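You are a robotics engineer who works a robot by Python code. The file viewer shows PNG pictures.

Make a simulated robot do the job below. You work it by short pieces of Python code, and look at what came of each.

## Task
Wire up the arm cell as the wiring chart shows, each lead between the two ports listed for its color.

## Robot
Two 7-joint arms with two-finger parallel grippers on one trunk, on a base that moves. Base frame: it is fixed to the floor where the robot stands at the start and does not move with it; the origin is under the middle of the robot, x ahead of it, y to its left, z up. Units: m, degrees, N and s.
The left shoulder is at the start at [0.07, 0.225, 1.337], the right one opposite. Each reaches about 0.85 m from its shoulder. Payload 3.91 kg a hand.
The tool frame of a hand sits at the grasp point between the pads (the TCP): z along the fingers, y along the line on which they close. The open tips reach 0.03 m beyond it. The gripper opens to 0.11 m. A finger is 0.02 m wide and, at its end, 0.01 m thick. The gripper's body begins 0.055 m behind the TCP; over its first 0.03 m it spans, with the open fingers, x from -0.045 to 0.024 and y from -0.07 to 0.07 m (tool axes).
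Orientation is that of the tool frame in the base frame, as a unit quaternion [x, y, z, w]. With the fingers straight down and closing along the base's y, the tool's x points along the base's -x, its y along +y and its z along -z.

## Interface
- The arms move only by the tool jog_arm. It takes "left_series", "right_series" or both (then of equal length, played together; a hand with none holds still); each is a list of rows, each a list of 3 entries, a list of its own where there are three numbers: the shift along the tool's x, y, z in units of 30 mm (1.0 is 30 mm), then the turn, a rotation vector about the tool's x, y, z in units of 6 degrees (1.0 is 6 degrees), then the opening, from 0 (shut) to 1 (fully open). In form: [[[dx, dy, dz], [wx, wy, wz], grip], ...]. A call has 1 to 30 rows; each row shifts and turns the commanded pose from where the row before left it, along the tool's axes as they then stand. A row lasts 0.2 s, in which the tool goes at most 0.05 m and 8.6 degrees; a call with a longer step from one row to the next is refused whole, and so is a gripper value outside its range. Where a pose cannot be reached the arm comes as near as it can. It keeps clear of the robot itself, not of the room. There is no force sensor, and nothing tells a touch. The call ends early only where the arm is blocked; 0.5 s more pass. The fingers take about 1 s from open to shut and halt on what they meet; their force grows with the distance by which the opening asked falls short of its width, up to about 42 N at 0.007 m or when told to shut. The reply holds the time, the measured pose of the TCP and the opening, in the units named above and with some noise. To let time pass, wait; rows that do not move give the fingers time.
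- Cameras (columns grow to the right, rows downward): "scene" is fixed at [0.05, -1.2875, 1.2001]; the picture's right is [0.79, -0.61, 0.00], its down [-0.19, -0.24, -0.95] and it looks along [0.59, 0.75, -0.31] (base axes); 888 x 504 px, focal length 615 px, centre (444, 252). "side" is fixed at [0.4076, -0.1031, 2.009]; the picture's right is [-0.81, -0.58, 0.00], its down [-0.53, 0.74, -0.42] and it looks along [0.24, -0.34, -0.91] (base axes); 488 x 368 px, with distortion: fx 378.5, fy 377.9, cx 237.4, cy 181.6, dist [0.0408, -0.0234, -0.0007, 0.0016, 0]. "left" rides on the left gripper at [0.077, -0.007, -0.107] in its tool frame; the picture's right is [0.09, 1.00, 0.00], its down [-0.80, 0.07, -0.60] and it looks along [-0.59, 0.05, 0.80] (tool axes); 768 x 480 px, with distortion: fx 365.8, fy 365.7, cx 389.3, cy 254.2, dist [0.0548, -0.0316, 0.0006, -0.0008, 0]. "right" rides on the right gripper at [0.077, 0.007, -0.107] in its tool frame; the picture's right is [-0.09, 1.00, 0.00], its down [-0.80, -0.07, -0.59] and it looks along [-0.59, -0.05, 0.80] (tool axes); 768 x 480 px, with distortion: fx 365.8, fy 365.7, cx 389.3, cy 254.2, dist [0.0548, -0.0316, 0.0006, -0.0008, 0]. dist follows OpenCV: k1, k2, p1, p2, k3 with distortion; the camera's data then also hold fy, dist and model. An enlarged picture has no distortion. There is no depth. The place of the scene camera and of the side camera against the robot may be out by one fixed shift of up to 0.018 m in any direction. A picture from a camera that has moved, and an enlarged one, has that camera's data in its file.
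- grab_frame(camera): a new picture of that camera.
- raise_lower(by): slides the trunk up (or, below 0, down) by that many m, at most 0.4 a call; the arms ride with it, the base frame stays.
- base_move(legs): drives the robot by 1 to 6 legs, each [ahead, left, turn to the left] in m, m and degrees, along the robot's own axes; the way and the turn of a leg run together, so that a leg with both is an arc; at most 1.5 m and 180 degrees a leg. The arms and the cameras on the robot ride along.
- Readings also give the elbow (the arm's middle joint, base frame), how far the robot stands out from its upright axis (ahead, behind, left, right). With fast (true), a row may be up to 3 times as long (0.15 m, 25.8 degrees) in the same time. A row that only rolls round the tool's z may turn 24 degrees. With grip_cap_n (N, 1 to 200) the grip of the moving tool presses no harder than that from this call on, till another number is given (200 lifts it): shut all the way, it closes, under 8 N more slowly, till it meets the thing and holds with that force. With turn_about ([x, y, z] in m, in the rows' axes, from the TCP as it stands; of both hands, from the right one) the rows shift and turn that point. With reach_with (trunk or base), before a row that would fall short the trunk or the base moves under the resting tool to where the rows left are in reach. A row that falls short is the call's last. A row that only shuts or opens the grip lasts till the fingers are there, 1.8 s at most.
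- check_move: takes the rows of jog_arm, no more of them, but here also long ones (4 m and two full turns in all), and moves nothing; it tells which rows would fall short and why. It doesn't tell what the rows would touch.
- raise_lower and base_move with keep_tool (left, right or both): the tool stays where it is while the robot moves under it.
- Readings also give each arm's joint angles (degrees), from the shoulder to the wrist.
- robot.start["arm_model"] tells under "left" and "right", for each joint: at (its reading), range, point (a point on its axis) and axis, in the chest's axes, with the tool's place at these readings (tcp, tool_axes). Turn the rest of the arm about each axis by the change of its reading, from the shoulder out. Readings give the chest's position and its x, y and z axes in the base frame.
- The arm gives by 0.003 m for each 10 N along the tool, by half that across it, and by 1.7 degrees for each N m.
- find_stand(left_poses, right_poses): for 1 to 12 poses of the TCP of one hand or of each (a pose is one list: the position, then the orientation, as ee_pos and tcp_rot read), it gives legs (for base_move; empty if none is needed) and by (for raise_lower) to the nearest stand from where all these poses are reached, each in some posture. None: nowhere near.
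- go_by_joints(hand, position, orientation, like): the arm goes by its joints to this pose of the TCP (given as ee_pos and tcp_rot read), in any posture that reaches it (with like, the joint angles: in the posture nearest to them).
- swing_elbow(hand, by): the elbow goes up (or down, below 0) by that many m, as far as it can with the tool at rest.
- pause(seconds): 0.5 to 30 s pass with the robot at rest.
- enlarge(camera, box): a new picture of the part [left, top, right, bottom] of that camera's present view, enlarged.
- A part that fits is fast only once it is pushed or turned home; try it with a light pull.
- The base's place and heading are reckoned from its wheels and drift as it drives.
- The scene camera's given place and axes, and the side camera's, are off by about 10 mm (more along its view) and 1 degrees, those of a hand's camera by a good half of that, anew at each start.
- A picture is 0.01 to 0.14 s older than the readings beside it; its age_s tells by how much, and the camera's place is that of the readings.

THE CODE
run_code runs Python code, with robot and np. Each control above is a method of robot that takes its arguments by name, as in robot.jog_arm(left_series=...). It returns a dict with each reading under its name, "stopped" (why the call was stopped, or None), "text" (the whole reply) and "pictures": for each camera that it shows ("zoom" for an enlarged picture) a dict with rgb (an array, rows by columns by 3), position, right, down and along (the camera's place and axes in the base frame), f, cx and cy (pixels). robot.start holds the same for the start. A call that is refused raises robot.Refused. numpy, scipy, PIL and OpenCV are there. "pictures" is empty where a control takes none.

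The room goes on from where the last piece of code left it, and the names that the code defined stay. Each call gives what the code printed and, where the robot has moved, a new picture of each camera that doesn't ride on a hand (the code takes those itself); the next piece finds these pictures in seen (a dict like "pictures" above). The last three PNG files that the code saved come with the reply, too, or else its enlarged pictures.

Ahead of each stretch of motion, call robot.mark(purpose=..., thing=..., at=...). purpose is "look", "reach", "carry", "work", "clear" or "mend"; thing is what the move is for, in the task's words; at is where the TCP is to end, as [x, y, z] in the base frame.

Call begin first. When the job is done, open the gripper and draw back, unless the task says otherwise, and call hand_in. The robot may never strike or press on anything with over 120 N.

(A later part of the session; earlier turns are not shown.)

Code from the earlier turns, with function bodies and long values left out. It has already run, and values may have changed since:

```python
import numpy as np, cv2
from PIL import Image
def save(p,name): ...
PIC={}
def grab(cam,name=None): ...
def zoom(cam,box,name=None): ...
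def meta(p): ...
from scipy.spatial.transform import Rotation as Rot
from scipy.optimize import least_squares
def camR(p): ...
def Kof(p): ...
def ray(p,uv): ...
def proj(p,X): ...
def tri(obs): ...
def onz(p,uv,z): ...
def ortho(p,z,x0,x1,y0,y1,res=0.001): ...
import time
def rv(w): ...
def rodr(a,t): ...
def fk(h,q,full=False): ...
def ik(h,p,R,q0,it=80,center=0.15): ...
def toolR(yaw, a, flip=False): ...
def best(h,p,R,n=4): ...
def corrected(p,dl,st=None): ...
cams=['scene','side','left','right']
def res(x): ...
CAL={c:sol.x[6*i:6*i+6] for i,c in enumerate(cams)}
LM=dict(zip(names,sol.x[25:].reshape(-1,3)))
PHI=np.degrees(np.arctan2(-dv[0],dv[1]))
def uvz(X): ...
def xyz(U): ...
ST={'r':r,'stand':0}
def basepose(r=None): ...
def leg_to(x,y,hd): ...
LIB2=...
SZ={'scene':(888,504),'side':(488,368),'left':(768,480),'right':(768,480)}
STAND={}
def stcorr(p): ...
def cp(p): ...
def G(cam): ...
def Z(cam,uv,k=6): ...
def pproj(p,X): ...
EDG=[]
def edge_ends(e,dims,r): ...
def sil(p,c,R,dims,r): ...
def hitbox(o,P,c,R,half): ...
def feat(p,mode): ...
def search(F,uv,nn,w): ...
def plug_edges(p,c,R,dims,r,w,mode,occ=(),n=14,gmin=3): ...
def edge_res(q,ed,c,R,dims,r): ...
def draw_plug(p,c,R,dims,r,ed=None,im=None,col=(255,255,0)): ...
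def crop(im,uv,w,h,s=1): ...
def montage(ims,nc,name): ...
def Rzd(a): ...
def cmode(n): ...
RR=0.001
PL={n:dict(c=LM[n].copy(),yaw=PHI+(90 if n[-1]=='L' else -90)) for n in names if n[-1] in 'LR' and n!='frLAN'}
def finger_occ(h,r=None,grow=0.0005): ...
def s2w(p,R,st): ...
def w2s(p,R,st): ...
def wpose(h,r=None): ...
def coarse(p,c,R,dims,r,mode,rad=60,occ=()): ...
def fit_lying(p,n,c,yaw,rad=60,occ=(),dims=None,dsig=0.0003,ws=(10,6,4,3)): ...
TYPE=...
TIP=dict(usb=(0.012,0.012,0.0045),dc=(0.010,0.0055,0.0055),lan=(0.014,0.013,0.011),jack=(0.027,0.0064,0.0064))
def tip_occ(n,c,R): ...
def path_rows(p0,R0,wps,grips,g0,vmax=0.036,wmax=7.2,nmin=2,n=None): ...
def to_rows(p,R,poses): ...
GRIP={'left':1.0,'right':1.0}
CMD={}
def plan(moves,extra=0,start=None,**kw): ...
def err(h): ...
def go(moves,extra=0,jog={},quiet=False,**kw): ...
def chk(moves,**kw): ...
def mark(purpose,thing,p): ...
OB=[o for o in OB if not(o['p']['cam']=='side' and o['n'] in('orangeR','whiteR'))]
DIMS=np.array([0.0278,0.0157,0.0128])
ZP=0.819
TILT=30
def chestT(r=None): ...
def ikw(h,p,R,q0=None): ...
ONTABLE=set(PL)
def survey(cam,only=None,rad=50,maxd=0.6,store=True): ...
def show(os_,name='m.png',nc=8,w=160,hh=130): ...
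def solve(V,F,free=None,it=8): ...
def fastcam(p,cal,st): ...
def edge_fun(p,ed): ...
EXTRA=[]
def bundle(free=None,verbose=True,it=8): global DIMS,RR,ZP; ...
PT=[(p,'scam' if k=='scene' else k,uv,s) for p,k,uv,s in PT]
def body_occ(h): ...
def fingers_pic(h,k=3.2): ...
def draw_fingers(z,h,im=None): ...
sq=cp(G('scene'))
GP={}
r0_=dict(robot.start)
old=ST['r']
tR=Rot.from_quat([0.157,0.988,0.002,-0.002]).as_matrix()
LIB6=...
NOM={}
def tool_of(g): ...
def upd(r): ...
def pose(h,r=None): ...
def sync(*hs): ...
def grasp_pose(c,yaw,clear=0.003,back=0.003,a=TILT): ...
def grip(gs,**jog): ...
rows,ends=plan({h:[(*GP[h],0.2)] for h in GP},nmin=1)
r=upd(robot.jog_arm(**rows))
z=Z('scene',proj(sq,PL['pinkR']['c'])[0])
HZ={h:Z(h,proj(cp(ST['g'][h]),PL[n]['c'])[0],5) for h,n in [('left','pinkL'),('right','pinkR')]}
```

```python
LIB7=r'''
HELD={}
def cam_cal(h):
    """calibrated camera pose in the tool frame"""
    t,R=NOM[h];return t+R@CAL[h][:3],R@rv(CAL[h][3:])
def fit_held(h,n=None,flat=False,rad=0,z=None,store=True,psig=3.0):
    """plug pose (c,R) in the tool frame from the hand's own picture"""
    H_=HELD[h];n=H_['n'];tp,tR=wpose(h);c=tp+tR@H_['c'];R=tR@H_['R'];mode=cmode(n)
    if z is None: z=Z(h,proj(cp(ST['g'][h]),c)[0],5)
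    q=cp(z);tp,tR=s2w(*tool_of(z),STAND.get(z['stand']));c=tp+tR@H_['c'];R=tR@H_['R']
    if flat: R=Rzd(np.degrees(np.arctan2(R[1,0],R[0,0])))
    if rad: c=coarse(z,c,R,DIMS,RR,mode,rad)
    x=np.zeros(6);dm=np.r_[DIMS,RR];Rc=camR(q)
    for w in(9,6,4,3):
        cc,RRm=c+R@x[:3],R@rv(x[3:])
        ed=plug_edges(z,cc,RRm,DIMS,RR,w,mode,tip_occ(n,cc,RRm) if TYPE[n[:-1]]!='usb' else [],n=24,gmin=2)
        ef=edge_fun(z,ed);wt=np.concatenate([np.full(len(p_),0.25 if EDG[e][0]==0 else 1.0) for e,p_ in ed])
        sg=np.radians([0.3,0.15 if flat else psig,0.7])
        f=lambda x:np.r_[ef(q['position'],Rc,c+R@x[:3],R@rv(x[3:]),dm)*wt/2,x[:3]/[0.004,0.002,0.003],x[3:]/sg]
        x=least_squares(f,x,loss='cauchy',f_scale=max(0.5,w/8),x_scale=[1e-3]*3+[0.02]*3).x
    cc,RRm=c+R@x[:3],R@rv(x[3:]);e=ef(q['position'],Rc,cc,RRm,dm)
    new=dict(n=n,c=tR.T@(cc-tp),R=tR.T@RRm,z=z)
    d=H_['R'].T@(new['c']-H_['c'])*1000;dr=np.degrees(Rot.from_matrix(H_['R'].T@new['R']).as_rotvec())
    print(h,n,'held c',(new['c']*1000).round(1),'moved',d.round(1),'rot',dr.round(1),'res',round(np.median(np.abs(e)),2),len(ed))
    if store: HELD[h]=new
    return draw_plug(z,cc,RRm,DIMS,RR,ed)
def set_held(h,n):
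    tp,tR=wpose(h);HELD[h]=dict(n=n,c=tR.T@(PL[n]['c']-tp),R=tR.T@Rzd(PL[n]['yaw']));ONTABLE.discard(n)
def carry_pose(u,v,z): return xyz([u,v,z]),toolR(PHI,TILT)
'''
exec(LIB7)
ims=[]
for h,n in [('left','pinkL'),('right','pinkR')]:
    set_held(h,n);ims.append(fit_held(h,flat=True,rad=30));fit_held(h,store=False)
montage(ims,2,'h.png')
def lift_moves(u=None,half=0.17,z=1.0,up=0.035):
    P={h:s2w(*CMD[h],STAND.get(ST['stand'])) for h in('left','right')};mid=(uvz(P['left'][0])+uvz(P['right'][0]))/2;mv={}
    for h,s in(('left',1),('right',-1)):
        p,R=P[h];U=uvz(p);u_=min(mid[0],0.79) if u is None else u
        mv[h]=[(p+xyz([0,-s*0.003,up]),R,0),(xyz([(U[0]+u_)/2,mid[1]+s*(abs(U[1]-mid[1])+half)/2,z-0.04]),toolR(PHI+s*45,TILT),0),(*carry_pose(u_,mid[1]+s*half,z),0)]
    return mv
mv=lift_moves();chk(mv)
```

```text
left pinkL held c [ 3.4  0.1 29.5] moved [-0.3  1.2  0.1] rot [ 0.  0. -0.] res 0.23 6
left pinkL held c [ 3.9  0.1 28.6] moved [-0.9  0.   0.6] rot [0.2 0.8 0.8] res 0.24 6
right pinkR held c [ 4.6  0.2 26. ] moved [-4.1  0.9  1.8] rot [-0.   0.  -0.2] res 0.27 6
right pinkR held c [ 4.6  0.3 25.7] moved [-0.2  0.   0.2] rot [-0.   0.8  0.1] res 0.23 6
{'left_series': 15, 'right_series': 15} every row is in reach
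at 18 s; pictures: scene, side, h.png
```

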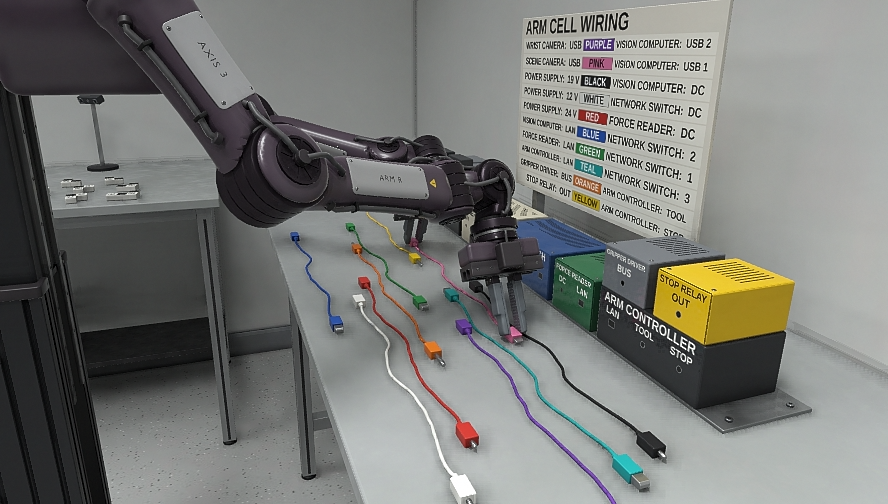

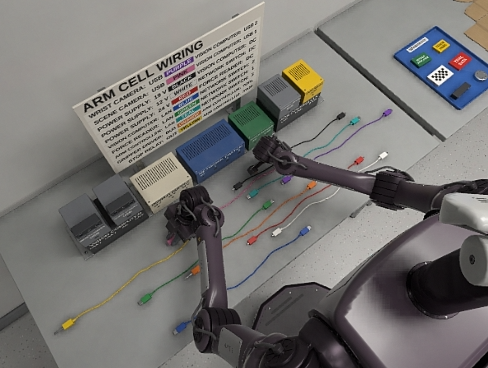

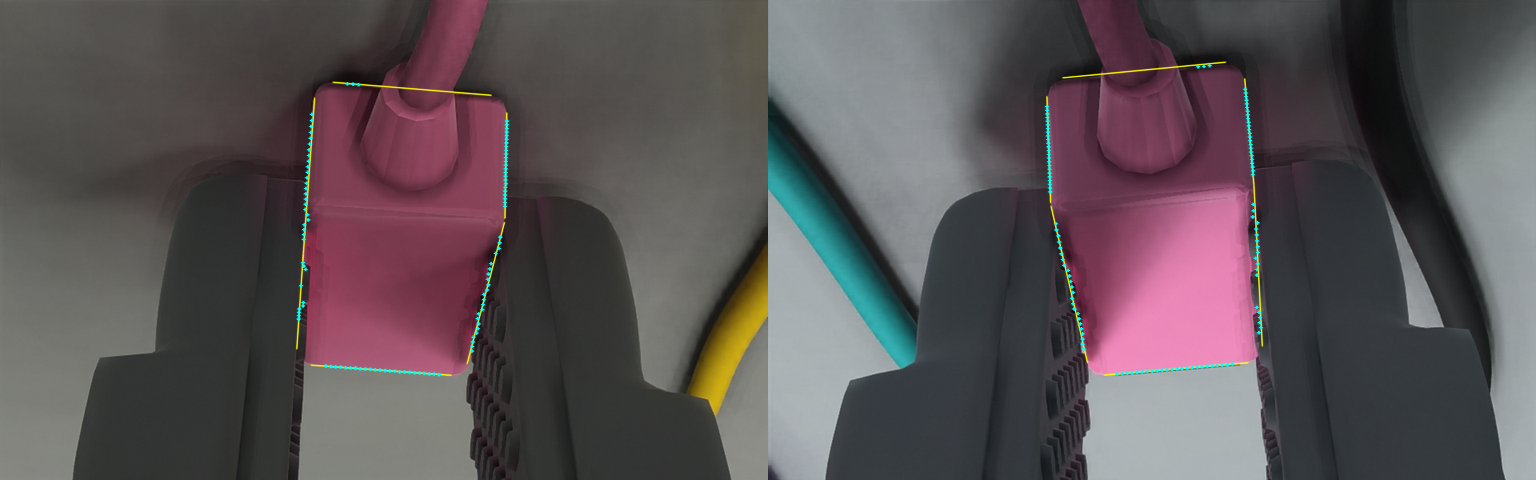

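```python
exec(LIB2[LIB2.index('def plug_edges'):LIB2.index('def edge_res')].replace("[-dims[0]/2-0.015,0,0],R,(0.015,0.0042,0.0042)","[-dims[0]/2-0.005,0,0],R,(0.005,0.0036,0.0036)").replace("np.linspace(0.1,0.9,n)","np.linspace(0.04,0.96,n)"))
for h in HELD:
    fit_held(h,flat=True);fit_held(h,store=False)
mark('carry','pink lead',mv['right'][-1][0])
go(mv)
ims=[fit_held(h,store=False) for h in('left','right')]
montage(ims+[ST['g']['left']['rgb'],ST['g']['right']['rgb']],2,'h.png')
```

```text
left pinkL held c [ 3.9  0.1 28.6] moved [-0.9 -0.   0.6] rot [0.2 0.7 0.5] res 0.24 6
left pinkL held c [ 4.1  0.  28.2] moved [-0.3 -0.1  0.2] rot [-0.   0.3 -0.2] res 0.19 6
right pinkR held c [ 4.6  0.2 25.8] moved [-0.1  0.   0.2] rot [-0.   0.7  0. ] res 0.24 6
right pinkR held c [ 4.6  0.3 25.8] moved [-0.  0.  0.] rot [-0.  0.  0.] res 0.25 6
left n 15 uvz [ 0.7866 -0.0796  1.0009] err [-3.4  0.5  0.9] [ 0.1  -0.13  0.03] w 0.0147 q [1.6, 6.5, -9.5, 113.7, -8.1, -84.5, 19.8] zc 1.3352
right n 15 uvz [ 0.7911 -0.419   1.002 ] err [1.1 1.  2. ] [ 0.12  0.15 -0.14] w 0.0149 q [4.1, 6.3, -9.1, 111.8, -20.3, -84.9, 31.1] zc 1.3352
left pinkL held c [ 4.  -0.  28.6] moved [-0.  -0.1 -0. ] rot [-0.1  0.1 -0.1] res 0.26 6
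right pinkR held c [ 4.6  0.3 25.7] moved [-0.1  0.   0.1] rot [ 0.  -0.1 -0.2] res 0.22 6
at 21 s; pictures: scene, side, h.png
```

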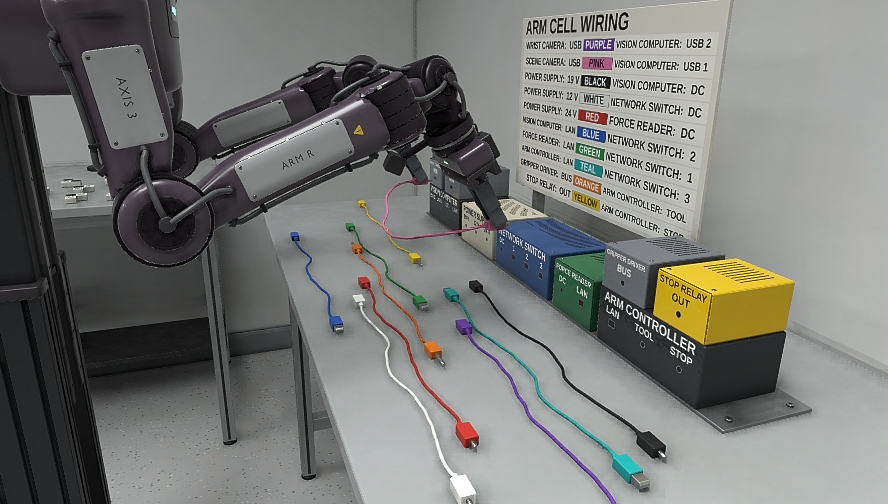

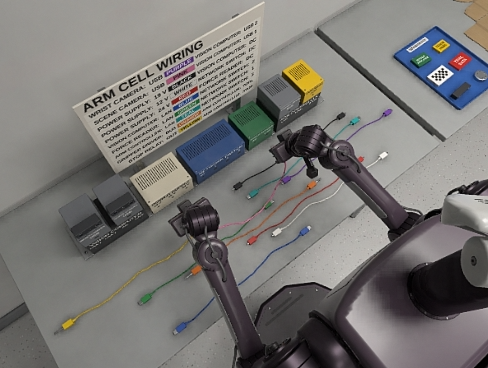

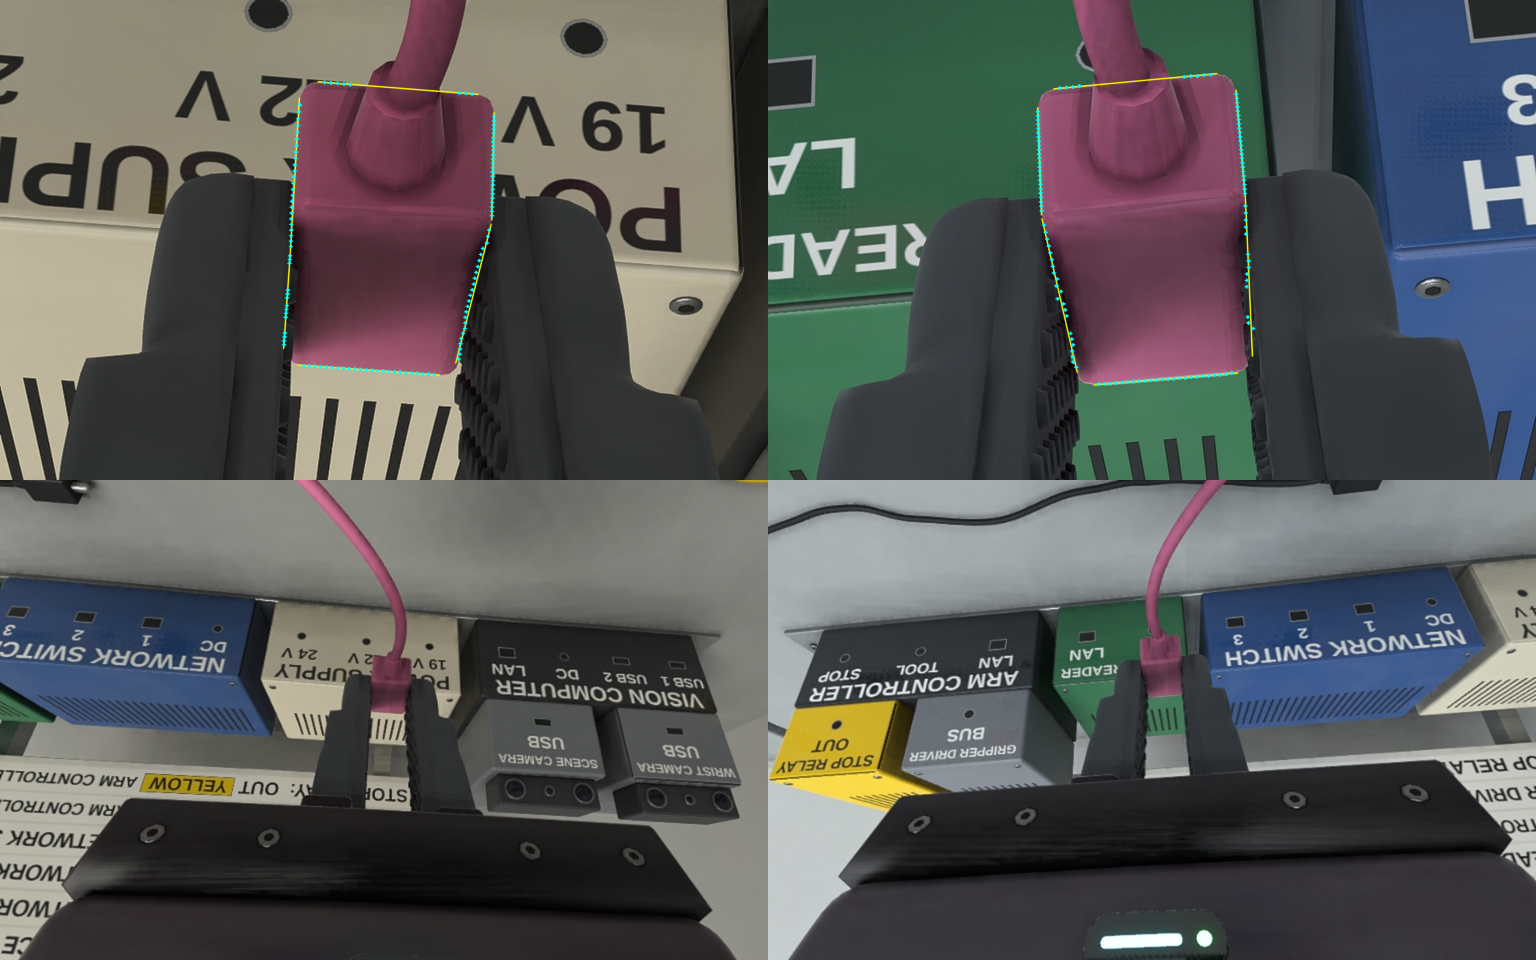

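```python
LIB8=r'''
PTYPE={'usb1':'usb','usb2':'usb','vcDC':'dc','vcLAN':'lan','wrist':'usb','scam':'usb','19V':'dc','12V':'dc','24V':'dc','swDC':'dc','sw1':'lan','sw2':'lan','sw3':'lan','frDC':'dc','frLAN':'lan','acLAN':'lan','tool':'jack','stop':'jack','bus':'jack','out':'jack'}
UPPER=('wrist','scam','bus','out');FILLED={};PO=[];VW={};VWPOS={}
PSZ=dict(usb=np.array([0.0135,0.006]),dc=np.array([0.007,0.007]),lan=np.array([0.0145,0.012]),jack=np.array([0.008,0.008]))
def vkey(p):
    if p['cam'] not in('left','right'): return None
    if 'vk' not in p:
        for k,(c,s,pos) in VWPOS.items():
            if c==p['cam'] and s==p.get('stand',0) and np.linalg.norm(pos-p['position'])<0.0004: p['vk']=k;break
        else:
            k='vw%d'%len(VWPOS);VWPOS[k]=(p['cam'],p.get('stand',0),np.array(p['position']));VW[k]=np.zeros(6);p['vk']=k
    return p['vk']
def cpv(p): return corrected(p,CAL[p['cam']]+(VW[vkey(p)] if vkey(p) else 0),stcorr(p))
def port_pts(k,sz,n=10):
    if PTYPE[k] in('dc','jack'):
        a=np.linspace(0,2*np.pi,4*n,endpoint=False);N=np.c_[np.cos(a),np.sin(a)];return N*sz/2,N
    s=np.linspace(-0.75,0.75,n);o=np.ones(n)
    return np.vstack([np.c_[s,o],np.c_[s,-o],np.c_[o,s],np.c_[-o,s]])*sz/2,np.vstack([np.c_[0*o,o],np.c_[0*o,-o],np.c_[o,0*o],np.c_[-o,0*o]])
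def fit_port(p,k,rad=40,occ=(),ssig=0.0001):
    q=cpv(p);B=np.array([xyz([0,1,0]),[0,0,1.]]);X=LM[k].copy();sz=PSZ[PTYPE[k]].copy()
    L=cv2.GaussianBlur(np.log(p['rgb'].astype(np.float32).mean(2)+12),(0,0),0.8)
    def geo(X,sz):
        P,N=port_pts(k,sz);W=X+P@B;uv=pproj(q,W);tg=pproj(q,W+np.c_[-N[:,1],N[:,0]]@B*1e-4)-uv;nn=np.c_[-tg[:,1],tg[:,0]];nn/=np.linalg.norm(nn,axis=1)[:,None]
        nn*=np.sign(((pproj(q,W+N@B*1e-4)-uv)*nn).sum(1))[:,None];return W,uv,nn
    W,uv,nn=geo(X,sz);ok=np.ones(len(W),bool)
    for o in occ: ok&=~hitbox(q['position'],W,*o[:3])[0]
    if ok.mean()<0.55: return None
    if rad:
        Lb=cv2.GaussianBlur(L,(0,0),1.2);gx=np.pad(cv2.Sobel(Lb,cv2.CV_32F,1,0),rad+300);gy=np.pad(cv2.Sobel(Lb,cv2.CV_32F,0,1),rad+300);sc=np.zeros((2*rad+1,)*2)
        for u,n_ in zip(np.round(uv[ok]-0.5).astype(int)+300,nn[ok]):
            if 0<=u[0]<L.shape[1]+600 and 0<=u[1]<L.shape[0]+600:
                sl=np.s_[u[1]:u[1]+2*rad+1,u[0]:u[0]+2*rad+1];sc+=np.clip(gx[sl]*n_[0]+gy[sl]*n_[1],-0.3,0.8)
        a=np.unravel_index(sc.argmax(),sc.shape);o,v=ray(q,pproj(q,X)[0]+[a[1]-rad,a[0]-rad]);nrm=xyz([1,0,0]);X=o+v*((X-o)@nrm)/(v@nrm)
    sz0=sz.copy()
    for w in(6,3,2.5):
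        W,uv,nn=geo(X,sz);ts=np.arange(-w,w+0.01,0.5);Q=(uv[:,None]+nn[:,None]*ts[None,:,None]-0.5).astype(np.float32)
        a=cv2.remap(L,Q[...,0],Q[...,1],cv2.INTER_LINEAR,borderMode=cv2.BORDER_REPLICATE);g=a[:,2:]-a[:,:-2];t=ts[1:-1]
        j=np.clip(g.argmax(1),1,len(t)-2);ar=np.arange(len(g));A_,B_,C_=g[ar,j-1],g[ar,j],g[ar,j+1]
        pts=uv+nn*(t[j]+np.clip(0.5*(A_-C_)/np.minimum(A_-2*B_+C_,-1e-6),-1,1)*0.5)[:,None];use=ok&(B_>0.03)
        if use.sum()<12: return None
        f=lambda x:np.r_[((geo(X+x[:2]@B,x[2:])[1]-pts)*nn).sum(1)[use],(x[2:]-sz0)/ssig*0.5]
        s=least_squares(f,np.r_[0,0,sz],loss='cauchy',f_scale=0.6,x_scale=1e-3);X=X+s.x[:2]@B;sz=s.x[2:]
    e=np.abs(s.fun[:-2]);return dict(p=p,k=k,uv=pproj(q,X)[0],X=X,sz=sz,res=np.median(e),inl=(e<1.0).sum()/len(W),pts=pts[use])
def all_occ():
    occ=[]
    for h in('left','right'):
        occ+=finger_occ(h,grow=0.0015)+body_occ(h)
        if h in HELD:
            tp,tR=wpose(h);c=tp+tR@HELD[h]['c'];R=tR@HELD[h]['R'];occ+=[(c,R,DIMS/2+0.001,False)]+tip_occ(HELD[h]['n'],c,R)
    return occ
def ports(cam,only=None,rad=40,maxd=0.45,ssig=0.0001,verbose=True,store=True):
    g=G(cam);q=cpv(g);occ=all_occ();out=[];msg=[]
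    for k in only or PTYPE:
        if k in FILLED: continue
        Xc=(LM[k]-q['position'])@camR(q)
        if Xc[2]<0.03 or abs(Xc[0]/Xc[2])>1.0 or abs(Xc[1]/Xc[2])>0.7 or (cam in('left','right') and np.linalg.norm(Xc)>maxd): continue
        uv=proj(q,LM[k])[0];W,H=SZ[cam]
        if not(25<uv[0]<W-25 and 20<uv[1]<H-20) or any(hitbox(q['position'],LM[k][None],*o[:3])[0][0] for o in occ): continue
        p=Z(cam,uv,6);p['vk']=vkey(g);o=fit_port(p,k,rad,occ,ssig)
        if o is None: msg.append(k+':none');continue
        o['good']=o['inl']>0.6;out.append(o);d=uvz(o['X']-LM[k])*1000
        msg.append('%s(%.1f,%.1f)'%(k,d[1],d[2])+(' %s'%(o['sz']*1000).round(1) if ssig>0.0005 else '')+('' if o['good'] else ' BAD%.1f'%o['inl']))
        if o['good'] and store: PO.append(o)
    if verbose: print(cam,'; '.join(msg))
    return out
def showp(os_,name='m.png',nc=10):
    ims=[]
    for o in os_:
        im=o['p']['rgb'].copy()
        for u in o['pts']: cv2.circle(im,tuple(((u-0.5)*16).astype(int)),14,(0,255,255) if o['good'] else(255,0,0),-1,cv2.LINE_AA,4)
        im=crop(im,o['uv'],130,110,min(1.5,90/np.ptp(o['pts'],axis=0).max()));cv2.putText(im,o['k'],(2,12),0,0.45,(255,0,0),1);ims.append(im)
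    if ims: montage(ims,min(nc,len(ims)),name)
PANEL=np.array([np.radians(PHI),0.918,0.864,0.929])
def bundle(free=None,verbose=True,it=8):
    global DIMS,RR,ZP,PHI,PANEL
    V={c:CAL[c].copy() for c in cams};V['zp']=np.array([ZP]);V['dm']=np.r_[DIMS,RR];V['st0']=np.zeros(3);V['panel']=PANEL.copy();V['v0']=np.zeros(6)
    for s in STAND: V['st%d'%s]=STAND[s][:3].copy()
    for n in PL: V[n]=np.r_[PL[n]['c'][:2],np.radians(PL[n]['yaw'])]
    for k in PTYPE: V[k]=LM[k].copy()
    F=[];tags=[]
    def sk(p): return 'st%d'%p.get('stand',0) if p['cam'] in('left','right') else 'st0'
    def vk(p):
        k=vkey(p)
        if k is None: return 'v0'
        V[k]=VW[k].copy();return k
    for o in OB:
        p=o['p'];s=sk(p)
        if 'ef' not in o: o['ef']=edge_fun(p,o['ed'])
        F.append(([p['cam'],vk(p),s,o['n'],'zp','dm'],lambda cal,vw,st,pl,zp,dm,p=p,ef=o['ef'],s=s:ef(*fastcam(p,cal+vw,None if s=='st0' else st),np.r_[pl[:2],zp],rodr([0,0,1],pl[2]),dm)/2.5,0.5));tags.append((p['cam'][:2]+s[2:]+o['n'],2.5))
    for p,k,uv,sg in [t for t in PT if t[1] in PL]+[(o['p'],o['k'],o['uv'],0.5) for o in PO]:
        s=sk(p);o_,v=ray(p,uv);d=v@camR(p);d=d[:2]/d[2]
        def f(cal,vw,st,X,zp,p=p,d=d,s=s,k=k,sg=sg):
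            pos,R=fastcam(p,cal+vw,None if s=='st0' else st);Y=((np.r_[X[:2],zp] if k in PL else X)-pos)@R;return (Y[:2]/Y[2]-d)*p['f']/sg
        F.append(([p['cam'],vk(p),s,k,'zp'],f,1.5));tags.append((p['cam'][:2]+s[2:]+'.'+k,sg))
    for c in cams:
        s=1 if c in('scene','side') else 0.5;F.append(([c],lambda x,s=s:np.r_[x[:3]/(0.008*s),x[3:]/(0.011*s)],None))
    for s in STAND: F.append((['st%d'%s],lambda x:x/0.03,None))
    for k in V:
        if k[:2]=='vw': F.append(([k],lambda x:np.r_[x[:3]/0.0008,x[3:]/0.002],None))
    for k in PTYPE: F.append(([k,'panel'],lambda X,P,k=k:np.array([(X[0]*np.cos(P[0])+X[1]*np.sin(P[0])-P[1])/0.0002,(X[2]-P[3 if k in UPPER else 2])/0.0002]),None))
    F.append((['dm'],lambda x:(x[3:]-0.001)/0.0005,None));F+=[e for e in EXTRA if all(k in V for k in e[0])]
    fr=[k for k in V if k not in('st0','v0')] if free is None else [k for k in free if k in V]
    sg=solve(V,F,fr,it)
    for c in cams: CAL[c]=V[c]
    for s in STAND: STAND[s]=np.r_[V['st%d'%s],STAND[s][3:]]
    for k in V:
        if k[:2]=='vw': VW[k]=V[k]
    ZP=V['zp'][0];DIMS=V['dm'][:3];RR=V['dm'][3];PANEL=V['panel'];PHI=np.degrees(PANEL[0])
    for n in PL: PL[n]=dict(c=np.r_[V[n][:2],ZP],yaw=np.degrees(V[n][2]))
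    for k in PTYPE: LM[k]=V[k]
    if verbose:
        for c in cams+['zp','dm','panel','st%d'%ST['stand']]:
            if c in sg: print(c,(V[c]*1000).round(2),'+-',(sg[c]*1000).round(1))
        bad=[]
        for (tg,sc),(ks,f,_) in zip(tags,F):
            if free is not None and not any(k in free for k in ks): continue
            e=np.abs(f(*[V[k] for k in ks]))*sc;e=e.max() if '.' in tg else np.median(e)
            if e>(1.5 if sc!=2.0 else 5): bad.append('%s:%.1f'%(tg,e))
        if bad: print('large:',' '.join(bad))
    return sg
'''
exec(LIB8)
U0=np.mean([uvz(LM[k])[0] for k in PTYPE if k in LM]);print(U0,[uvz(LM[k])[2].round(4) for k in PTYPE if k in LM])
def onpanel(p,uv,u0=None):
    o,v=ray(cp(p),uv);n=xyz([1,0,0]);return o+v*((U0 if u0 is None else u0)-o@n)/(v@n)
for k,h,uv in [('usb1','left',(677,185)),('usb2','left',(621,181)),('vcDC','left',(564,177)),('vcLAN','left',(507,172)),('acLAN','right',(229,164)),('tool','right',(152,171)),('stop','right',(77,178))]:
    LM[k]=onpanel(ST['g'][h],uv);print(k,uvz(LM[k]))
a=ports('left',ssig=0.002,store=False);b=ports('right',ssig=0.002,store=False);showp(a+b,nc=11)
```

```text
0.9141979371861966 [np.float64(0.9266), np.float64(0.9275), np.float64(0.8634), np.float64(0.8634), np.float64(0.8637), np.float64(0.8635), np.float64(0.8635), np.float64(0.8635), np.float64(0.8635), np.float64(0.8643), np.float64(0.8638), np.float64(0.9293), np.float64(0.9289)]
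usb1 [0.9142 0.1762 0.8638]
usb2 [0.9142 0.1264 0.8638]
vcDC [0.9142 0.0764 0.8639]
vcLAN [0.9142 0.0269 0.8629]
acLAN [ 0.9142 -0.5628  0.8628]
tool [ 0.9142 -0.6298  0.8628]
stop [ 0.9142 -0.6964  0.8629]
left usb1(0.1,0.2) [13.1  5.6]; usb2(0.0,0.0) [13.2  5.6]; vcDC(0.2,-0.2) [6.5 6.3]; vcLAN(-1.1,2.3) [14.5 12. ] BAD0.5; wrist(-0.4,0.8) [13.2  5.6]; scam(0.1,-0.6) [13.2  5.6]; 19V(0.1,-0.2) [6.5 6.4]; 12V(0.7,-0.4) [6.5 6.4]; 24V(0.1,-1.1) [6.6 6.4]; swDC(0.2,-0.9) [6.6 6.4]; sw1(-0.1,-0.0) [14.5 12. ] BAD0.5; sw2(-2.1,0.1) [14.5 12. ] BAD0.5
right swDC(3.3,0.7) [6.6 6.4]; sw1(3.8,1.5) [14.5 12. ] BAD0.5; sw2(1.4,-1.3) [14.5 12. ] BAD0.5; sw3(0.5,-1.6) [14.5 12. ] BAD0.5; frDC:none; frLAN(1.1,-1.8) [14.5 12. ] BAD0.5; acLAN(0.1,2.3) [14.5 12. ] BAD0.5; tool(0.6,0.5) [7.4 7.3]; stop(-0.0,0.3) [7.5 7.3]; bus(5.5,0.4) [7.4 7.3]; out(3.6,0.2) [7.4 7.3]
at 21 s; pictures: m.png
```

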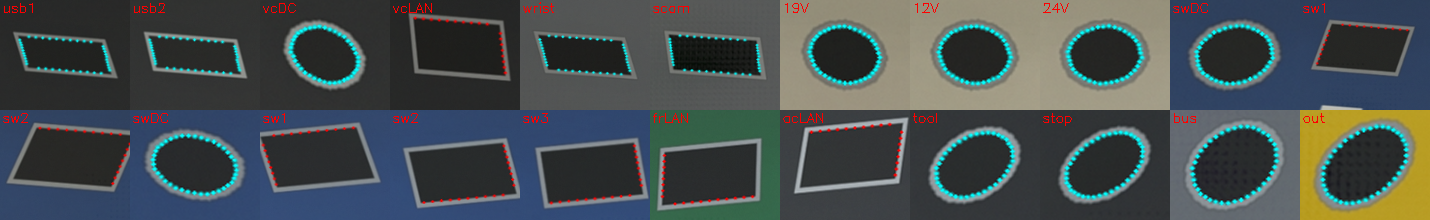

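```python
PSZ.update(usb=np.array([0.0132,0.0056]),dc=np.array([0.0065,0.0064]),jack=np.array([0.0074,0.0073]),lan=np.array([0.0129,0.011]))
a=ports('left',['vcLAN','sw1','sw2'],ssig=0.002,store=False);b=ports('right',['sw1','sw2','sw3','frLAN','acLAN'],ssig=0.002,store=False)
PSZ['lan']=np.median([o['sz'] for o in a+b if o['good']],axis=0);print(PSZ['lan'])
a=ports('left');b=ports('right');c_=ports('scene',rad=15)
showp(a+b+c_,nc=11)
oo=survey('side',rad=10)
t=time.time();bundle();print(time.time()-t,PHI)
for k in PTYPE: print(k,uvz(LM[k]),end='; ')
```

```text
left vcLAN(-0.3,1.8) [12.9 11. ]; sw1(-0.8,-0.5) [13.1 11. ]; sw2(-1.4,-0.4) [13.1 11. ]
right sw1(3.1,1.0) [13.1 11. ]; sw2(2.1,1.2) [13.1 11. ]; sw3(1.2,0.9) [13.1 11. ]; frLAN(0.4,0.6) [13.1 11. ]; acLAN(0.8,1.8) [13.1 11. ]
[0.0131 0.011 ]
left usb1(0.1,0.2); usb2(0.1,0.0); vcDC(0.2,-0.2); vcLAN(-0.3,1.8); wrist(-0.4,0.8); scam(0.0,-0.6); 19V(0.1,-0.2); 12V(0.7,-0.4); 24V(0.1,-1.1); swDC(0.2,-0.9); sw1(-0.8,-0.5); sw2(-1.4,-2.4)
right swDC(3.3,0.7); sw1(3.1,1.0); sw2(2.1,1.2); sw3(1.2,0.9); frDC:none; frLAN(0.4,0.6); acLAN(0.8,1.8); tool(0.6,0.5); stop(-0.0,0.3); bus(5.5,0.4); out(3.6,0.2)
scene usb1(-3.4,0.3); usb2(-3.5,0.2); vcDC(-2.8,0.1); vcLAN(-3.3,1.1); wrist(-1.7,0.6); scam(0.0,-0.5); 19V(-1.7,0.4); 12V(-0.7,0.3); 24V(-0.1,-0.3); swDC(0.1,0.1); sw1(1.2,-0.4); sw2(0.4,-0.1); sw3(0.4,-1.4); frDC(-0.6,-0.2); frLAN(0.1,0.5); acLAN(1.0,1.8); tool(1.5,0.7); stop(1.6,0.5); bus(0.0,0.0); out(-0.5,0.1)
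side blackL d [-0.7  0.5  1.8] yaw -0.3 [27.8 15.8 12.9] 0.06 
side blackR d [ 0.1 -0.  -0.4] yaw -0.0 [27.8 15.8 12.9] 0.08 
side blueL d [  3.1   1.6 -23.7] yaw -0.3 [27.8 15.8 12.9] 0.08 
side blueR d [  3.9 -12.9 -27.1] yaw -0.2 [27.8 15.8 12.9] 0.4 BAD
side greenL d [ 0.8  0.4 -3.5] yaw 0.1 [27.8 15.8 12.9] 0.1 
side greenR d [-1.6 -3.6  0.3] yaw 0.2 [27.8 12.6 12.9] 0.5 BAD
side orangeL d [ 2.  -0.3 -9.7] yaw 0.0 [27.8 15.8 12.9] 0.06 
side orangeR d [ 0.9 -2.5 -4.8] yaw 0.5 [27.8 15.8 12.9] 0.08 
side purpleL d [-0.7  1.6  2.3] yaw -0.5 [27.9 15.8 12.9] 0.1 
side purpleR d [ 0.7 -2.5 -3.3] yaw 0.0 [27.8 15.8 12.9] 0.13 
side redL d [  4.2  -5.  -21.8] yaw 0.5 [27.8 15.8 12.9] 0.07 
side redR d [ 0.3  0.2 -0.1] yaw -0.2 [27.8 15.7 12.9] 0.22 
side tealL d [ 0.8 -1.1 -3.5] yaw 0.2 [27.8 15.8 12.9] 0.08 
side tealR d [ 0.8 -1.8 -2.9] yaw 0.3 [27.8 15.8 12.9] 0.11 
side whiteL d [  19.5  -31.9 -107.3] yaw -1.8 [27.8 15.8 12.8] 0.48 BAD
side whiteR d [ 1.  -0.8 -0.8] yaw -0.1 [27.8 14.2 12.9] 0.61 BAD
side yellowL d [ 2.5  2.3 -7.8] yaw 0.3 [27.8 15.8 12.9] 0.07 
side yellowR d [6.9 2.7 1.6] yaw -6.4 [27.8 15.8 12.9] 0.33 BAD
scene [ -5.16  -9.87   9.63  -3.6   -1.68 -11.36] +- [2.9 1.9 2.2 0.4 2.8 1.1]
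side [-2.92  5.65 15.15 -5.18  6.69  1.44] +- [2.7 3.4 1.6 2.5 2.1 2.8]
left [-0.6  -4.61 -2.81 -4.07  5.71  5.5 ] +- [0.6 1.5 1.  1.4 1.6 1.4]
right [-2.01  2.46 -1.72 -6.79 -9.89  4.85] +- [0.6 1.5 0.8 1.2 1.5 1.3]
zp [824.36] +- [1.8]
dm [27.88 15.85 12.88  1.4 ] +- [0.1 0.1 0.1 0.1]
panel [-304.55  912.73  859.24  923.07] +- [2.9 1.7 1.8 1.8]
st1 [-1.73 -3.97  6.57] +- [1.5 1.8 2.8]
large: le1.vcLAN:2.1 le1.sw1:2.3 le1.sw2:7.1 ri1.swDC:2.1 ri1.sw2:2.9 sc0.sw1:1.7 sc0.sw3:4.8
2.3407700061798096 -17.449401364245784
usb1 [0.9127 0.175  0.8592]; usb2 [0.9127 0.125  0.8591]; vcDC [0.9127 0.075  0.8592]; vcLAN [0.913  0.0252 0.8596]; wrist [0.9127 0.155  0.9232]; scam [0.9127 0.048  0.9231]; 19V [ 0.9127 -0.0416  0.8591]; 12V [ 0.9127 -0.095   0.8591]; 24V [ 0.9127 -0.1484  0.8591]; swDC [ 0.9127 -0.2151  0.859 ]; sw1 [ 0.9127 -0.2651  0.8596]; sw2 [ 0.9129 -0.3149  0.859 ]; sw3 [ 0.9129 -0.3651  0.8594]; frDC [ 0.9127 -0.4328  0.8591]; frLAN [ 0.9128 -0.4877  0.8597]; acLAN [ 0.9128 -0.5636  0.8598]; tool [ 0.9127 -0.6303  0.859 ]; stop [ 0.9127 -0.697   0.859 ]; bus [ 0.9127 -0.5782  0.923 ]; out [ 0.9127 -0.6843  0.923 ];
at 21 s; pictures: m.png
```

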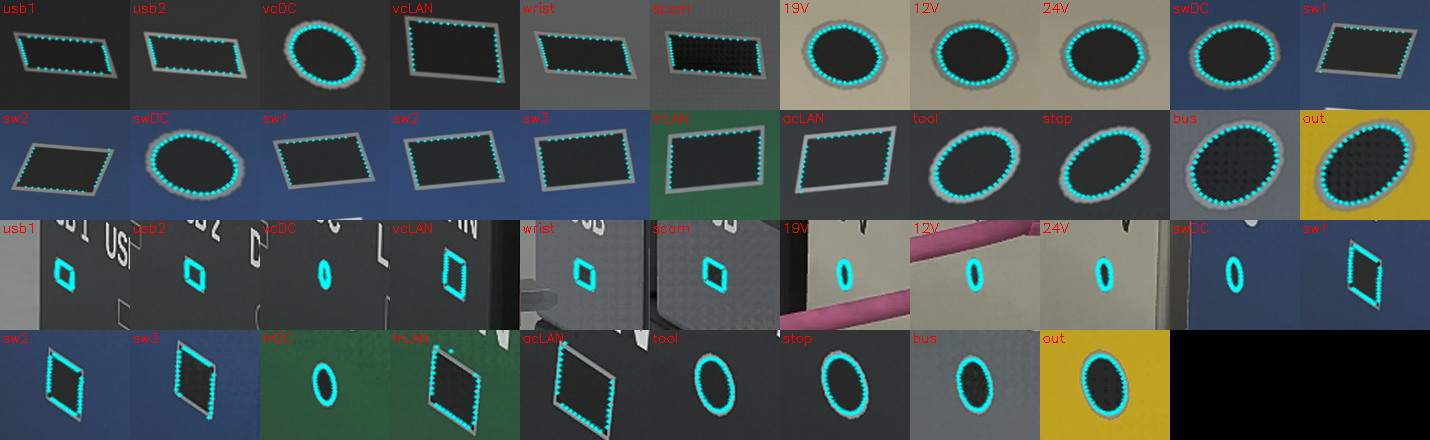

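```python
PO[:]=[o for o in PO if PTYPE[o['k']]!='lan'];PSZ['lan']=np.array([0.0131,0.013])
lan=[k for k in PTYPE if PTYPE[k]=='lan']
a=ports('left',lan,ssig=0.002,store=False);b=ports('right',lan,ssig=0.002,store=False)
PSZ['lan']=np.median([o['sz'] for o in a+b if o['good']],axis=0);print(PSZ['lan'])
a=ports('left',lan);b=ports('right',lan);c_=ports('scene',lan,rad=10)
OB[:]=[o for o in OB if not(o['p']['cam']=='side' and any(o is x for x in oo) and o['n'] in('blueL','redL'))]
EXTRA.append((['zp'],lambda x:(x-0.8265)/0.0005,None))
bundle();print(PHI)
for k in PTYPE: print(k,uvz(LM[k]),end='; ')
print()
def grasp_pose(c,yaw,clear=0.002,back=0.003,a=TILT):
    ar=np.radians(a);fw=0.03*np.sin(ar)+0.01*np.cos(ar);dn=0.03*np.cos(ar)+0.01*np.sin(ar)
    return np.array(c)+Rzd(yaw)@[DIMS[0]/2-back-fw,0,-DIMS[2]/2+clear+dn],toolR(yaw,a)
for h in HELD: fit_held(h,rad=20);fit_held(h)
montage([fingers_pic('left'),fingers_pic('right')],2,'h.png')
def base_w():
    b=basepose();p,R=s2w(np.r_[b[:2],0],Rzd(b[2]),STAND.get(ST['stand']));return uvz(p)[:2],np.degrees(np.arctan2(R[1,0],R[0,0]))-PHI
print(base_w())
```

```text
left vcLAN(-0.0,1.3) [13. 13.]; sw1(0.0,1.4) [13. 13.]; sw2(-0.4,1.9) [13. 13.] BAD0.6
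right sw1(0.1,1.0) [13. 13.] BAD0.6; sw2(-0.1,1.5) [13. 13.]; sw3(-0.0,1.2) [13. 13.]; frLAN(-0.0,-3.0) [13. 13.]; acLAN(-0.0,1.1) [12.9 13. ] BAD0.6
[0.013 0.013]
left vcLAN(-0.0,1.3); sw1(0.0,1.4); sw2(-0.4,-2.2) BAD0.6
right sw1(0.1,1.0) BAD0.6; sw2(-0.1,1.5); sw3(-0.0,1.2); frLAN(-0.0,1.0); acLAN(-0.0,1.1) BAD0.6
scene vcLAN(0.4,1.5) BAD0.6; sw1(-0.1,1.5) BAD0.6; sw2(0.0,2.0) BAD0.6; sw3(0.2,1.6) BAD0.6; frLAN(0.1,-2.7) BAD0.6; acLAN(0.1,1.2)
scene [ -4.43 -12.01  10.89  -3.76  -2.41 -11.3 ] +- [2.8 0.8 1.8 0.4 2.8 1. ]
side [-3.19  4.35 14.96 -5.76  6.52  0.67] +- [2.8 3.5 1.6 2.6 2.2 2.8]
left [-0.5  -3.22 -3.8  -4.32  5.44  5.38] +- [0.6 0.6 0.6 1.4 1.7 1.3]
right [-1.89  4.1  -2.41 -6.52 -9.08  4.42] +- [0.6 0.6 0.6 1.2 1.5 1.3]
zp [826.36] +- [0.5]
dm [27.85 15.83 12.85  1.39] +- [0.1 0.1 0.1 0.1]
panel [-303.67  912.75  861.28  924.86] +- [2.9 1.7 0.6 0.6]
st1 [-1.43 -3.42  6.66] +- [1.5 1.7 2.8]
large: ri1.swDC:3.3 le1.vcLAN:3.6 sc0.acLAN:2.3
-17.399263635184607
usb1 [0.9127 0.1743 0.8612]; usb2 [0.9127 0.1245 0.8611]; vcDC [0.9126 0.0746 0.8611]; vcLAN [0.9133 0.025  0.862 ]; wrist [0.9127 0.1545 0.925 ]; scam [0.9127 0.0477 0.9249]; 19V [ 0.9126 -0.0418  0.8609]; 12V [ 0.9125 -0.0952  0.8609]; 24V [ 0.9125 -0.1485  0.8609]; swDC [ 0.9124 -0.2152  0.8608]; sw1 [ 0.9132 -0.2659  0.8619]; sw2 [ 0.9131 -0.3148  0.8617]; sw3 [ 0.9131 -0.365   0.8617]; frDC [ 0.9126 -0.4326  0.861 ]; frLAN [ 0.9132 -0.4878  0.8618]; acLAN [ 0.9131 -0.5623  0.8618]; tool [ 0.9125 -0.6299  0.8609]; stop [ 0.9125 -0.6965  0.8609]; bus [ 0.9125 -0.5779  0.9247]; out [ 0.9126 -0.6838  0.9248]; 
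left pinkL held c [ 4.6  0.1 30.8] moved [ 0.6  0.  -2.3] rot [-0.1  0.1 -0. ] res 0.22 6
left pinkL held c [ 4.4  0.1 31.1] moved [ 0.2  0.  -0.2] rot [-0.1 -0.2 -0.1] res 0.21 6
right pinkR held c [ 5.4 -0.4 29.4] moved [ 1.1 -0.6 -3.5] rot [ 0.  -0.3 -0. ] res 0.2 6
right pinkR held c [ 5.4 -0.4 29.4] moved [ 0. -0. -0.] rot [ 0. -0. -0.] res 0.2 6
(array([ 0.2639, -0.2543]), np.float64(-0.3190118510828377))
at 21 s; pictures: h.png
```

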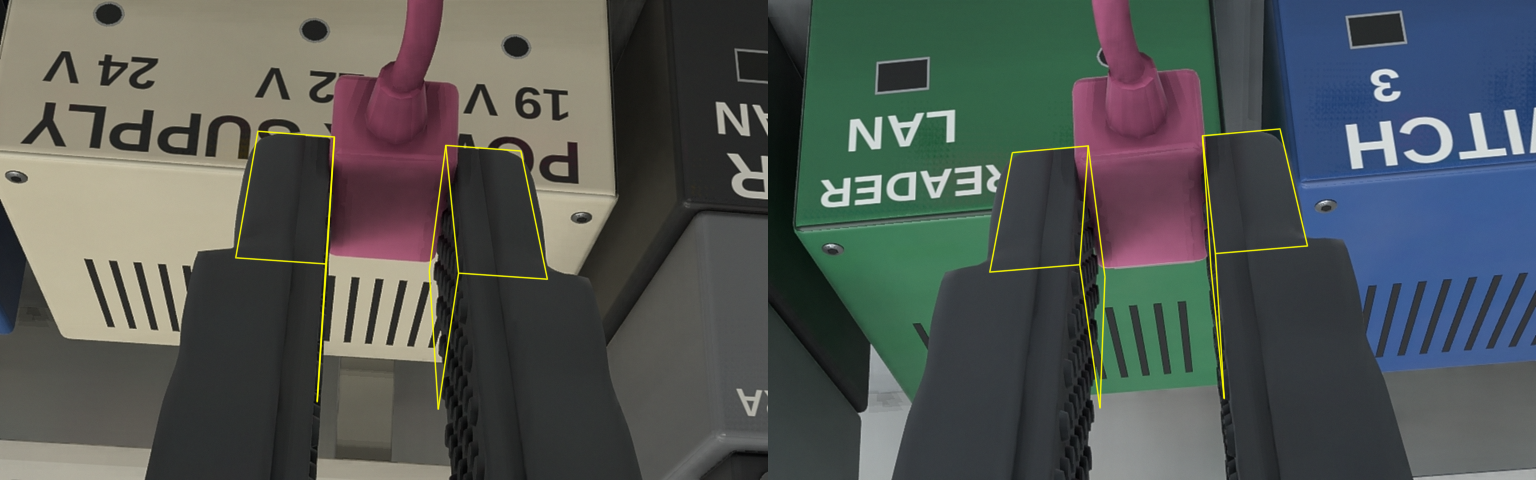

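```python
PO[:]=[o for o in PO if PTYPE[o['k']]!='lan'];PSZ['lan']=np.array([0.0131,0.009]);TIP['lan']=(0.014,0.012,0.008)
a=ports('left',lan,ssig=0.002);b=ports('right',lan,ssig=0.002);c_=ports('scene',lan,rad=10)
bundle();print(PHI)
for k in PTYPE: print(k,uvz(LM[k]),end='; ')
print()
def drive(u,v,purpose,thing,hd=0,hand='right'):
    st=STAND[ST['stand']];p,R=w2s(xyz([u,v,0]),Rzd(PHI+hd),st);b0=basepose()
    hdg=np.degrees(np.arctan2(R[1,0],R[0,0]))
    if abs(hdg-b0[2])<1.0: hdg=b0[2]
    leg=leg_to(p[0],p[1],hdg);at=pose(hand)[0]+np.r_[p[:2]-b0[:2],0]
    robot.mark(purpose=purpose,thing=thing,at=[round(float(a),4) for a in at])
    rel={h:(Rzd(-b0[2])@(CMD[h][0]-np.r_[b0[:2],0]),Rzd(-b0[2])@CMD[h][1]) for h in CMD}
    r=robot.base_move(legs=[leg]);b=np.array(r['robot x, y, heading'])
    c=s2w(np.r_[b[:2],0],np.eye(3),st)[0];ST['stand']+=1;STAND[ST['stand']]=np.r_[c[:2]-b[:2],st[2],b[:2]]
    upd(r)
    for h in rel: CMD[h]=(Rzd(b[2])@rel[h][0]+np.r_[b[:2],0],Rzd(b[2])@rel[h][1])
    print('leg',np.round(leg,3),'base',base_w(),'clock',r['clock'],{h:err(h)[0].round(1) for h in CMD})
    return r
def localize(verbose=True):
    ks=['st%d'%ST['stand']]+[k for k,(c,s,_) in VWPOS.items() if s==ST['stand']]
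    old=STAND[ST['stand']].copy();bundle(ks,verbose);print('stand change',((STAND[ST['stand']]-old)*1000).round(1)[:3],base_w())
drive(0.265,0.115,'carry','pink lead')
a=ports('left',rad=90);b=ports('right',rad=90);showp(a+b)
```

```text
left vcLAN(0.0,-1.4) [13.  9.]; sw1(0.1,-1.8) [13.1  9. ]; sw2(-1.3,-1.6) [13.1  9. ]
right sw1(1.4,-2.3) [13.  9.]; sw2(-0.0,-1.9) [13.  9.]; sw3(-0.0,-1.9) [13.  9.]; frLAN(0.0,-1.9) [13.  9.]; acLAN(-1.4,-1.6) [13.  9.]
scene vcLAN(1.0,-1.4); sw1(2.0,-1.4); sw2(0.6,-1.2); sw3(0.9,-1.3); frLAN(1.3,-1.4); acLAN(-0.2,-1.4)
scene [ -4.67 -12.    10.89  -3.71  -2.09 -11.35] +- [2.8 0.8 1.8 0.4 2.8 1. ]
side [-3.4   4.36 14.85 -5.69  6.6   0.94] +- [2.8 3.5 1.6 2.6 2.2 2.8]
left [-0.5  -3.11 -3.78 -4.19  5.8   5.07] +- [0.6 0.6 0.6 1.4 1.6 1.3]
right [-1.9   4.04 -2.49 -7.01 -9.01  4.84] +- [0.6 0.6 0.6 1.2 1.5 1.3]
zp [826.35] +- [0.5]
dm [27.85 15.83 12.85  1.39] +- [0.1 0.1 0.1 0.1]
panel [-304.53  913.01  860.88  924.89] +- [2.9 1.7 0.6 0.6]
st1 [-1.26 -3.26  6.32] +- [1.5 1.7 2.8]
-17.448402795456044
usb1 [0.913  0.1759 0.8609]; usb2 [0.913  0.126  0.8609]; vcDC [0.913  0.076  0.8609]; vcLAN [0.9131 0.026  0.8609]; wrist [0.913  0.1559 0.9249]; scam [0.913  0.049  0.9249]; 19V [ 0.913  -0.0406  0.8609]; 12V [ 0.913  -0.094   0.8609]; 24V [ 0.913  -0.1475  0.8609]; swDC [ 0.913  -0.2142  0.8609]; sw1 [ 0.913  -0.2642  0.8609]; sw2 [ 0.913  -0.3143  0.8609]; sw3 [ 0.913  -0.3643  0.8609]; frDC [ 0.913  -0.4317  0.8609]; frLAN [ 0.913  -0.4868  0.8609]; acLAN [ 0.913  -0.5626  0.8609]; tool [ 0.913  -0.6292  0.8609]; stop [ 0.913  -0.6958  0.8609]; bus [ 0.913  -0.5772  0.9249]; out [ 0.913  -0.6832  0.9249]; 
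leg [-0.001  0.369  0.   ] base (array([0.2635, 0.1179]), np.float64(-0.1897409132473662)) clock 23.7 {'left': array([ 0.5, -5. ,  0.1]), 'right': array([ 3.4, -4.4, -0.3])}
left usb1(-2.8,0.4); usb2(-2.6,0.2); vcDC(-2.3,0.1); vcLAN(-2.2,-0.0); wrist(-2.6,-0.2); scam(-2.2,-0.4)
right usb1(-5.0,0.8); usb2(-4.6,0.7); vcDC(-4.2,0.7); vcLAN(-3.9,0.6); wrist(-4.6,0.3); scam(-3.9,0.2); 19V(-3.5,0.5); 12V(-3.2,0.5); 24V(-3.0,0.4); swDC(-2.8,0.3); sw1(-2.7,0.3); sw2(-2.7,0.2); sw3(-2.7,0.1)
at 24 s; pictures: scene, side, m.png
```

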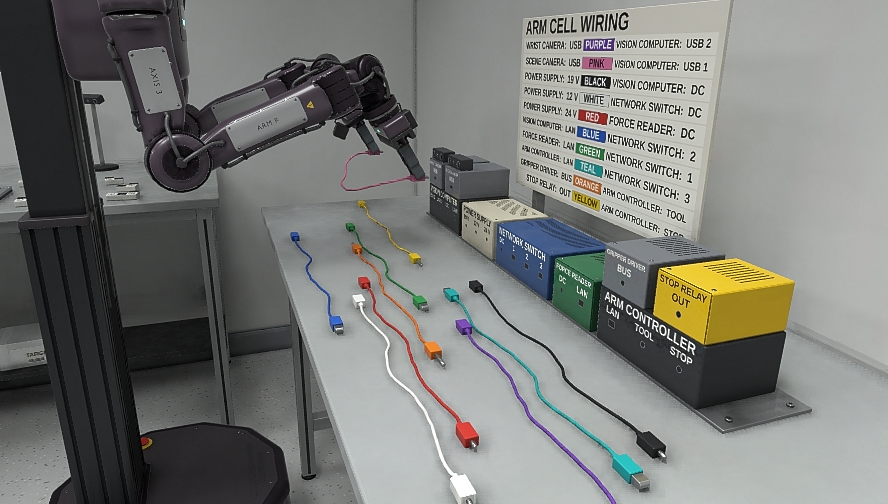

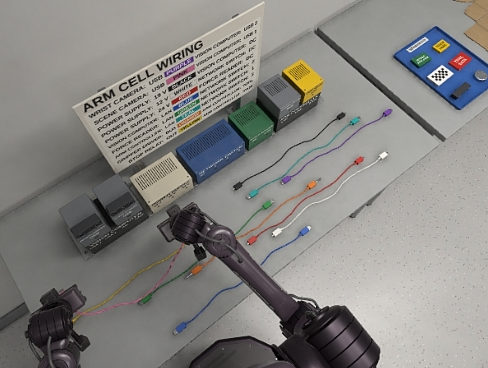

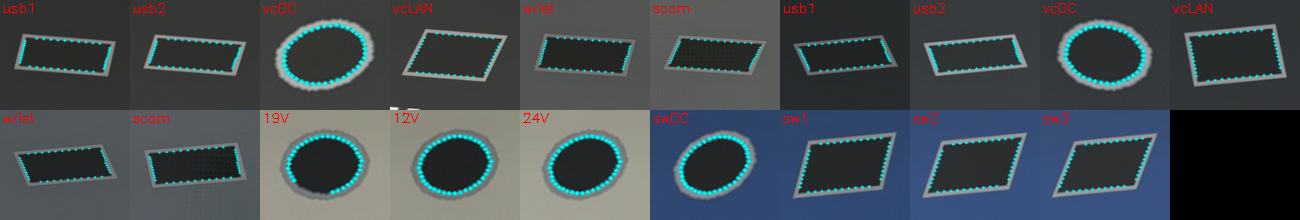

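```python
LIB9=r'''
def vpose(h):
    q=cpv(ST['g'][h]);t,Rc=cam_cal(h);R=camR(q)@Rc.T;return q['position']-R@t,R
def vsync(*hs):
    for h in hs or('left','right'): CMD[h]=w2s(*vpose(h),STAND.get(ST['stand']))
def wcmd(h): return s2w(*CMD[h],STAND.get(ST['stand']))
def tiplen(h): return TIP[TYPE[HELD[h]['n'][:-1]]][0]
def port_pose(h,k,gap,dv=0,dz=0):
    """gap: distance of the plug's tip from the panel"""
    c=LM[k]+xyz([-(gap+tiplen(h)+DIMS[0]/2),dv,dz]);R=Rzd(PHI)@HELD[h]['R'].T;return c-R@HELD[h]['c'],R
def plug_state(h,k):
    tp,tR=vpose(h);c=tp+tR@HELD[h]['c'];R=tR@HELD[h]['R'];tip=c+R@[DIMS[0]/2+tiplen(h),0,0]
    d=uvz(tip-LM[k])*1000;a=np.degrees(Rot.from_matrix(Rzd(-PHI)@R).as_rotvec())
    print(h,HELD[h]['n'],'->',k,'tip du,dv,dz',d.round(2),'body gap',round(-d[0]+tiplen(h)*1000,2),'rpy',a.round(2));return d
def measure(h,k,rad=50,maxd=0.33,pic=True):
    a=ports(h,rad=rad,maxd=maxd,verbose=False);good=[o for o in a if o['good']]
    bundle([vkey(ST['g'][h])],verbose=False)
    q=cpv(ST['g'][h]);print(h,'ports',' '.join('%s:%.1f'%(o['k'],np.linalg.norm(pproj(cpv(o['p']),LM[o['k']])[0]-o['uv'])) for o in good),'| bad',[o['k'] for o in a if not o['good']],'vw',(VW[vkey(ST['g'][h])]*1000).round(1))
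    im=fit_held(h);z=HELD[h]['z'];z['vk']=vkey(ST['g'][h]);P,N=port_pts(k,PSZ[PTYPE[k]])
    for u in pproj(cpv(z),LM[k]+P@np.array([xyz([0,1,0]),[0,0,1.]])): cv2.circle(im,tuple(((u-0.5)*16).astype(int)),14,(255,0,0),-1,cv2.LINE_AA,4)
    return plug_state(h,k),im
def scene_check(h,k,s=2.0):
    z=Z('scene',proj(cp(G('scene')),LM[k]+xyz([-0.02,0,0]))[0]);tp,tR=vpose(h);c=tp+tR@HELD[h]['c'];R=tR@HELD[h]['R']
    return z,c,R
'''
exec(LIB9)
localize();vsync()
for h in HELD: fit_held(h)
p,R=port_pose('left','usb1',0.014)
mv={'left':[(p+xyz([-0.025,0.015,0.03]),R,0),(p,R,0)]};chk(mv)
mark('carry','pink lead, plug for VISION COMPUTER USB 1',p)
go(mv)
d,im=measure('left','usb1')
z,c,R=scene_check('left','usb1');uv=pproj(cp(z),LM['usb1']+xyz([-0.02,0,0]))[0]
montage([im,crop(z['rgb'],uv,768,480,3)],2,'h.png')
```

```text
st2 [-4.61 -0.51  9.34] +- [0.6 0.8 1.4]
stand change [-1.1  2.1  3. ] (array([0.2618, 0.1195]), np.float64(-0.01650878685313728))
left pinkL held c [ 4.3  0.2 31.1] moved [0.1 0.1 0.1] rot [-0. -0. -0.] res 0.16 6
right pinkR held c [ 5.2 -0.4 29.7] moved [ 0.3  0.  -0.2] rot [0.  0.2 0.1] res 0.16 6
{'left_series': 7} every row is in reach
left n 7 uvz [0.8605 0.1776 0.8904] err [-0.5  1.8  0.5] [ 0.18 -0.08  0.05] w 0.0147 q [19.7, 5.9, -34.1, 78.8, 3.5, -66.5, 31.5] zc 1.3363
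left ports usb2:0.2 vcDC:0.2 vcLAN:0.1 | bad ['usb1'] vw [ 0.9 -0.1 -0.6  0.1  0.4  0.4]
left pinkL held c [ 4.4  0.2 30.9] moved [-0.2  0.   0.1] rot [ 0. -0. -0.] res 0.2 6
left pinkL -> usb1 tip du,dv,dz [-15.34   2.83   0.81] body gap 27.34 rpy [ 0.22 -0.1   0.05]
at 26 s; pictures: scene, side, h.png
```

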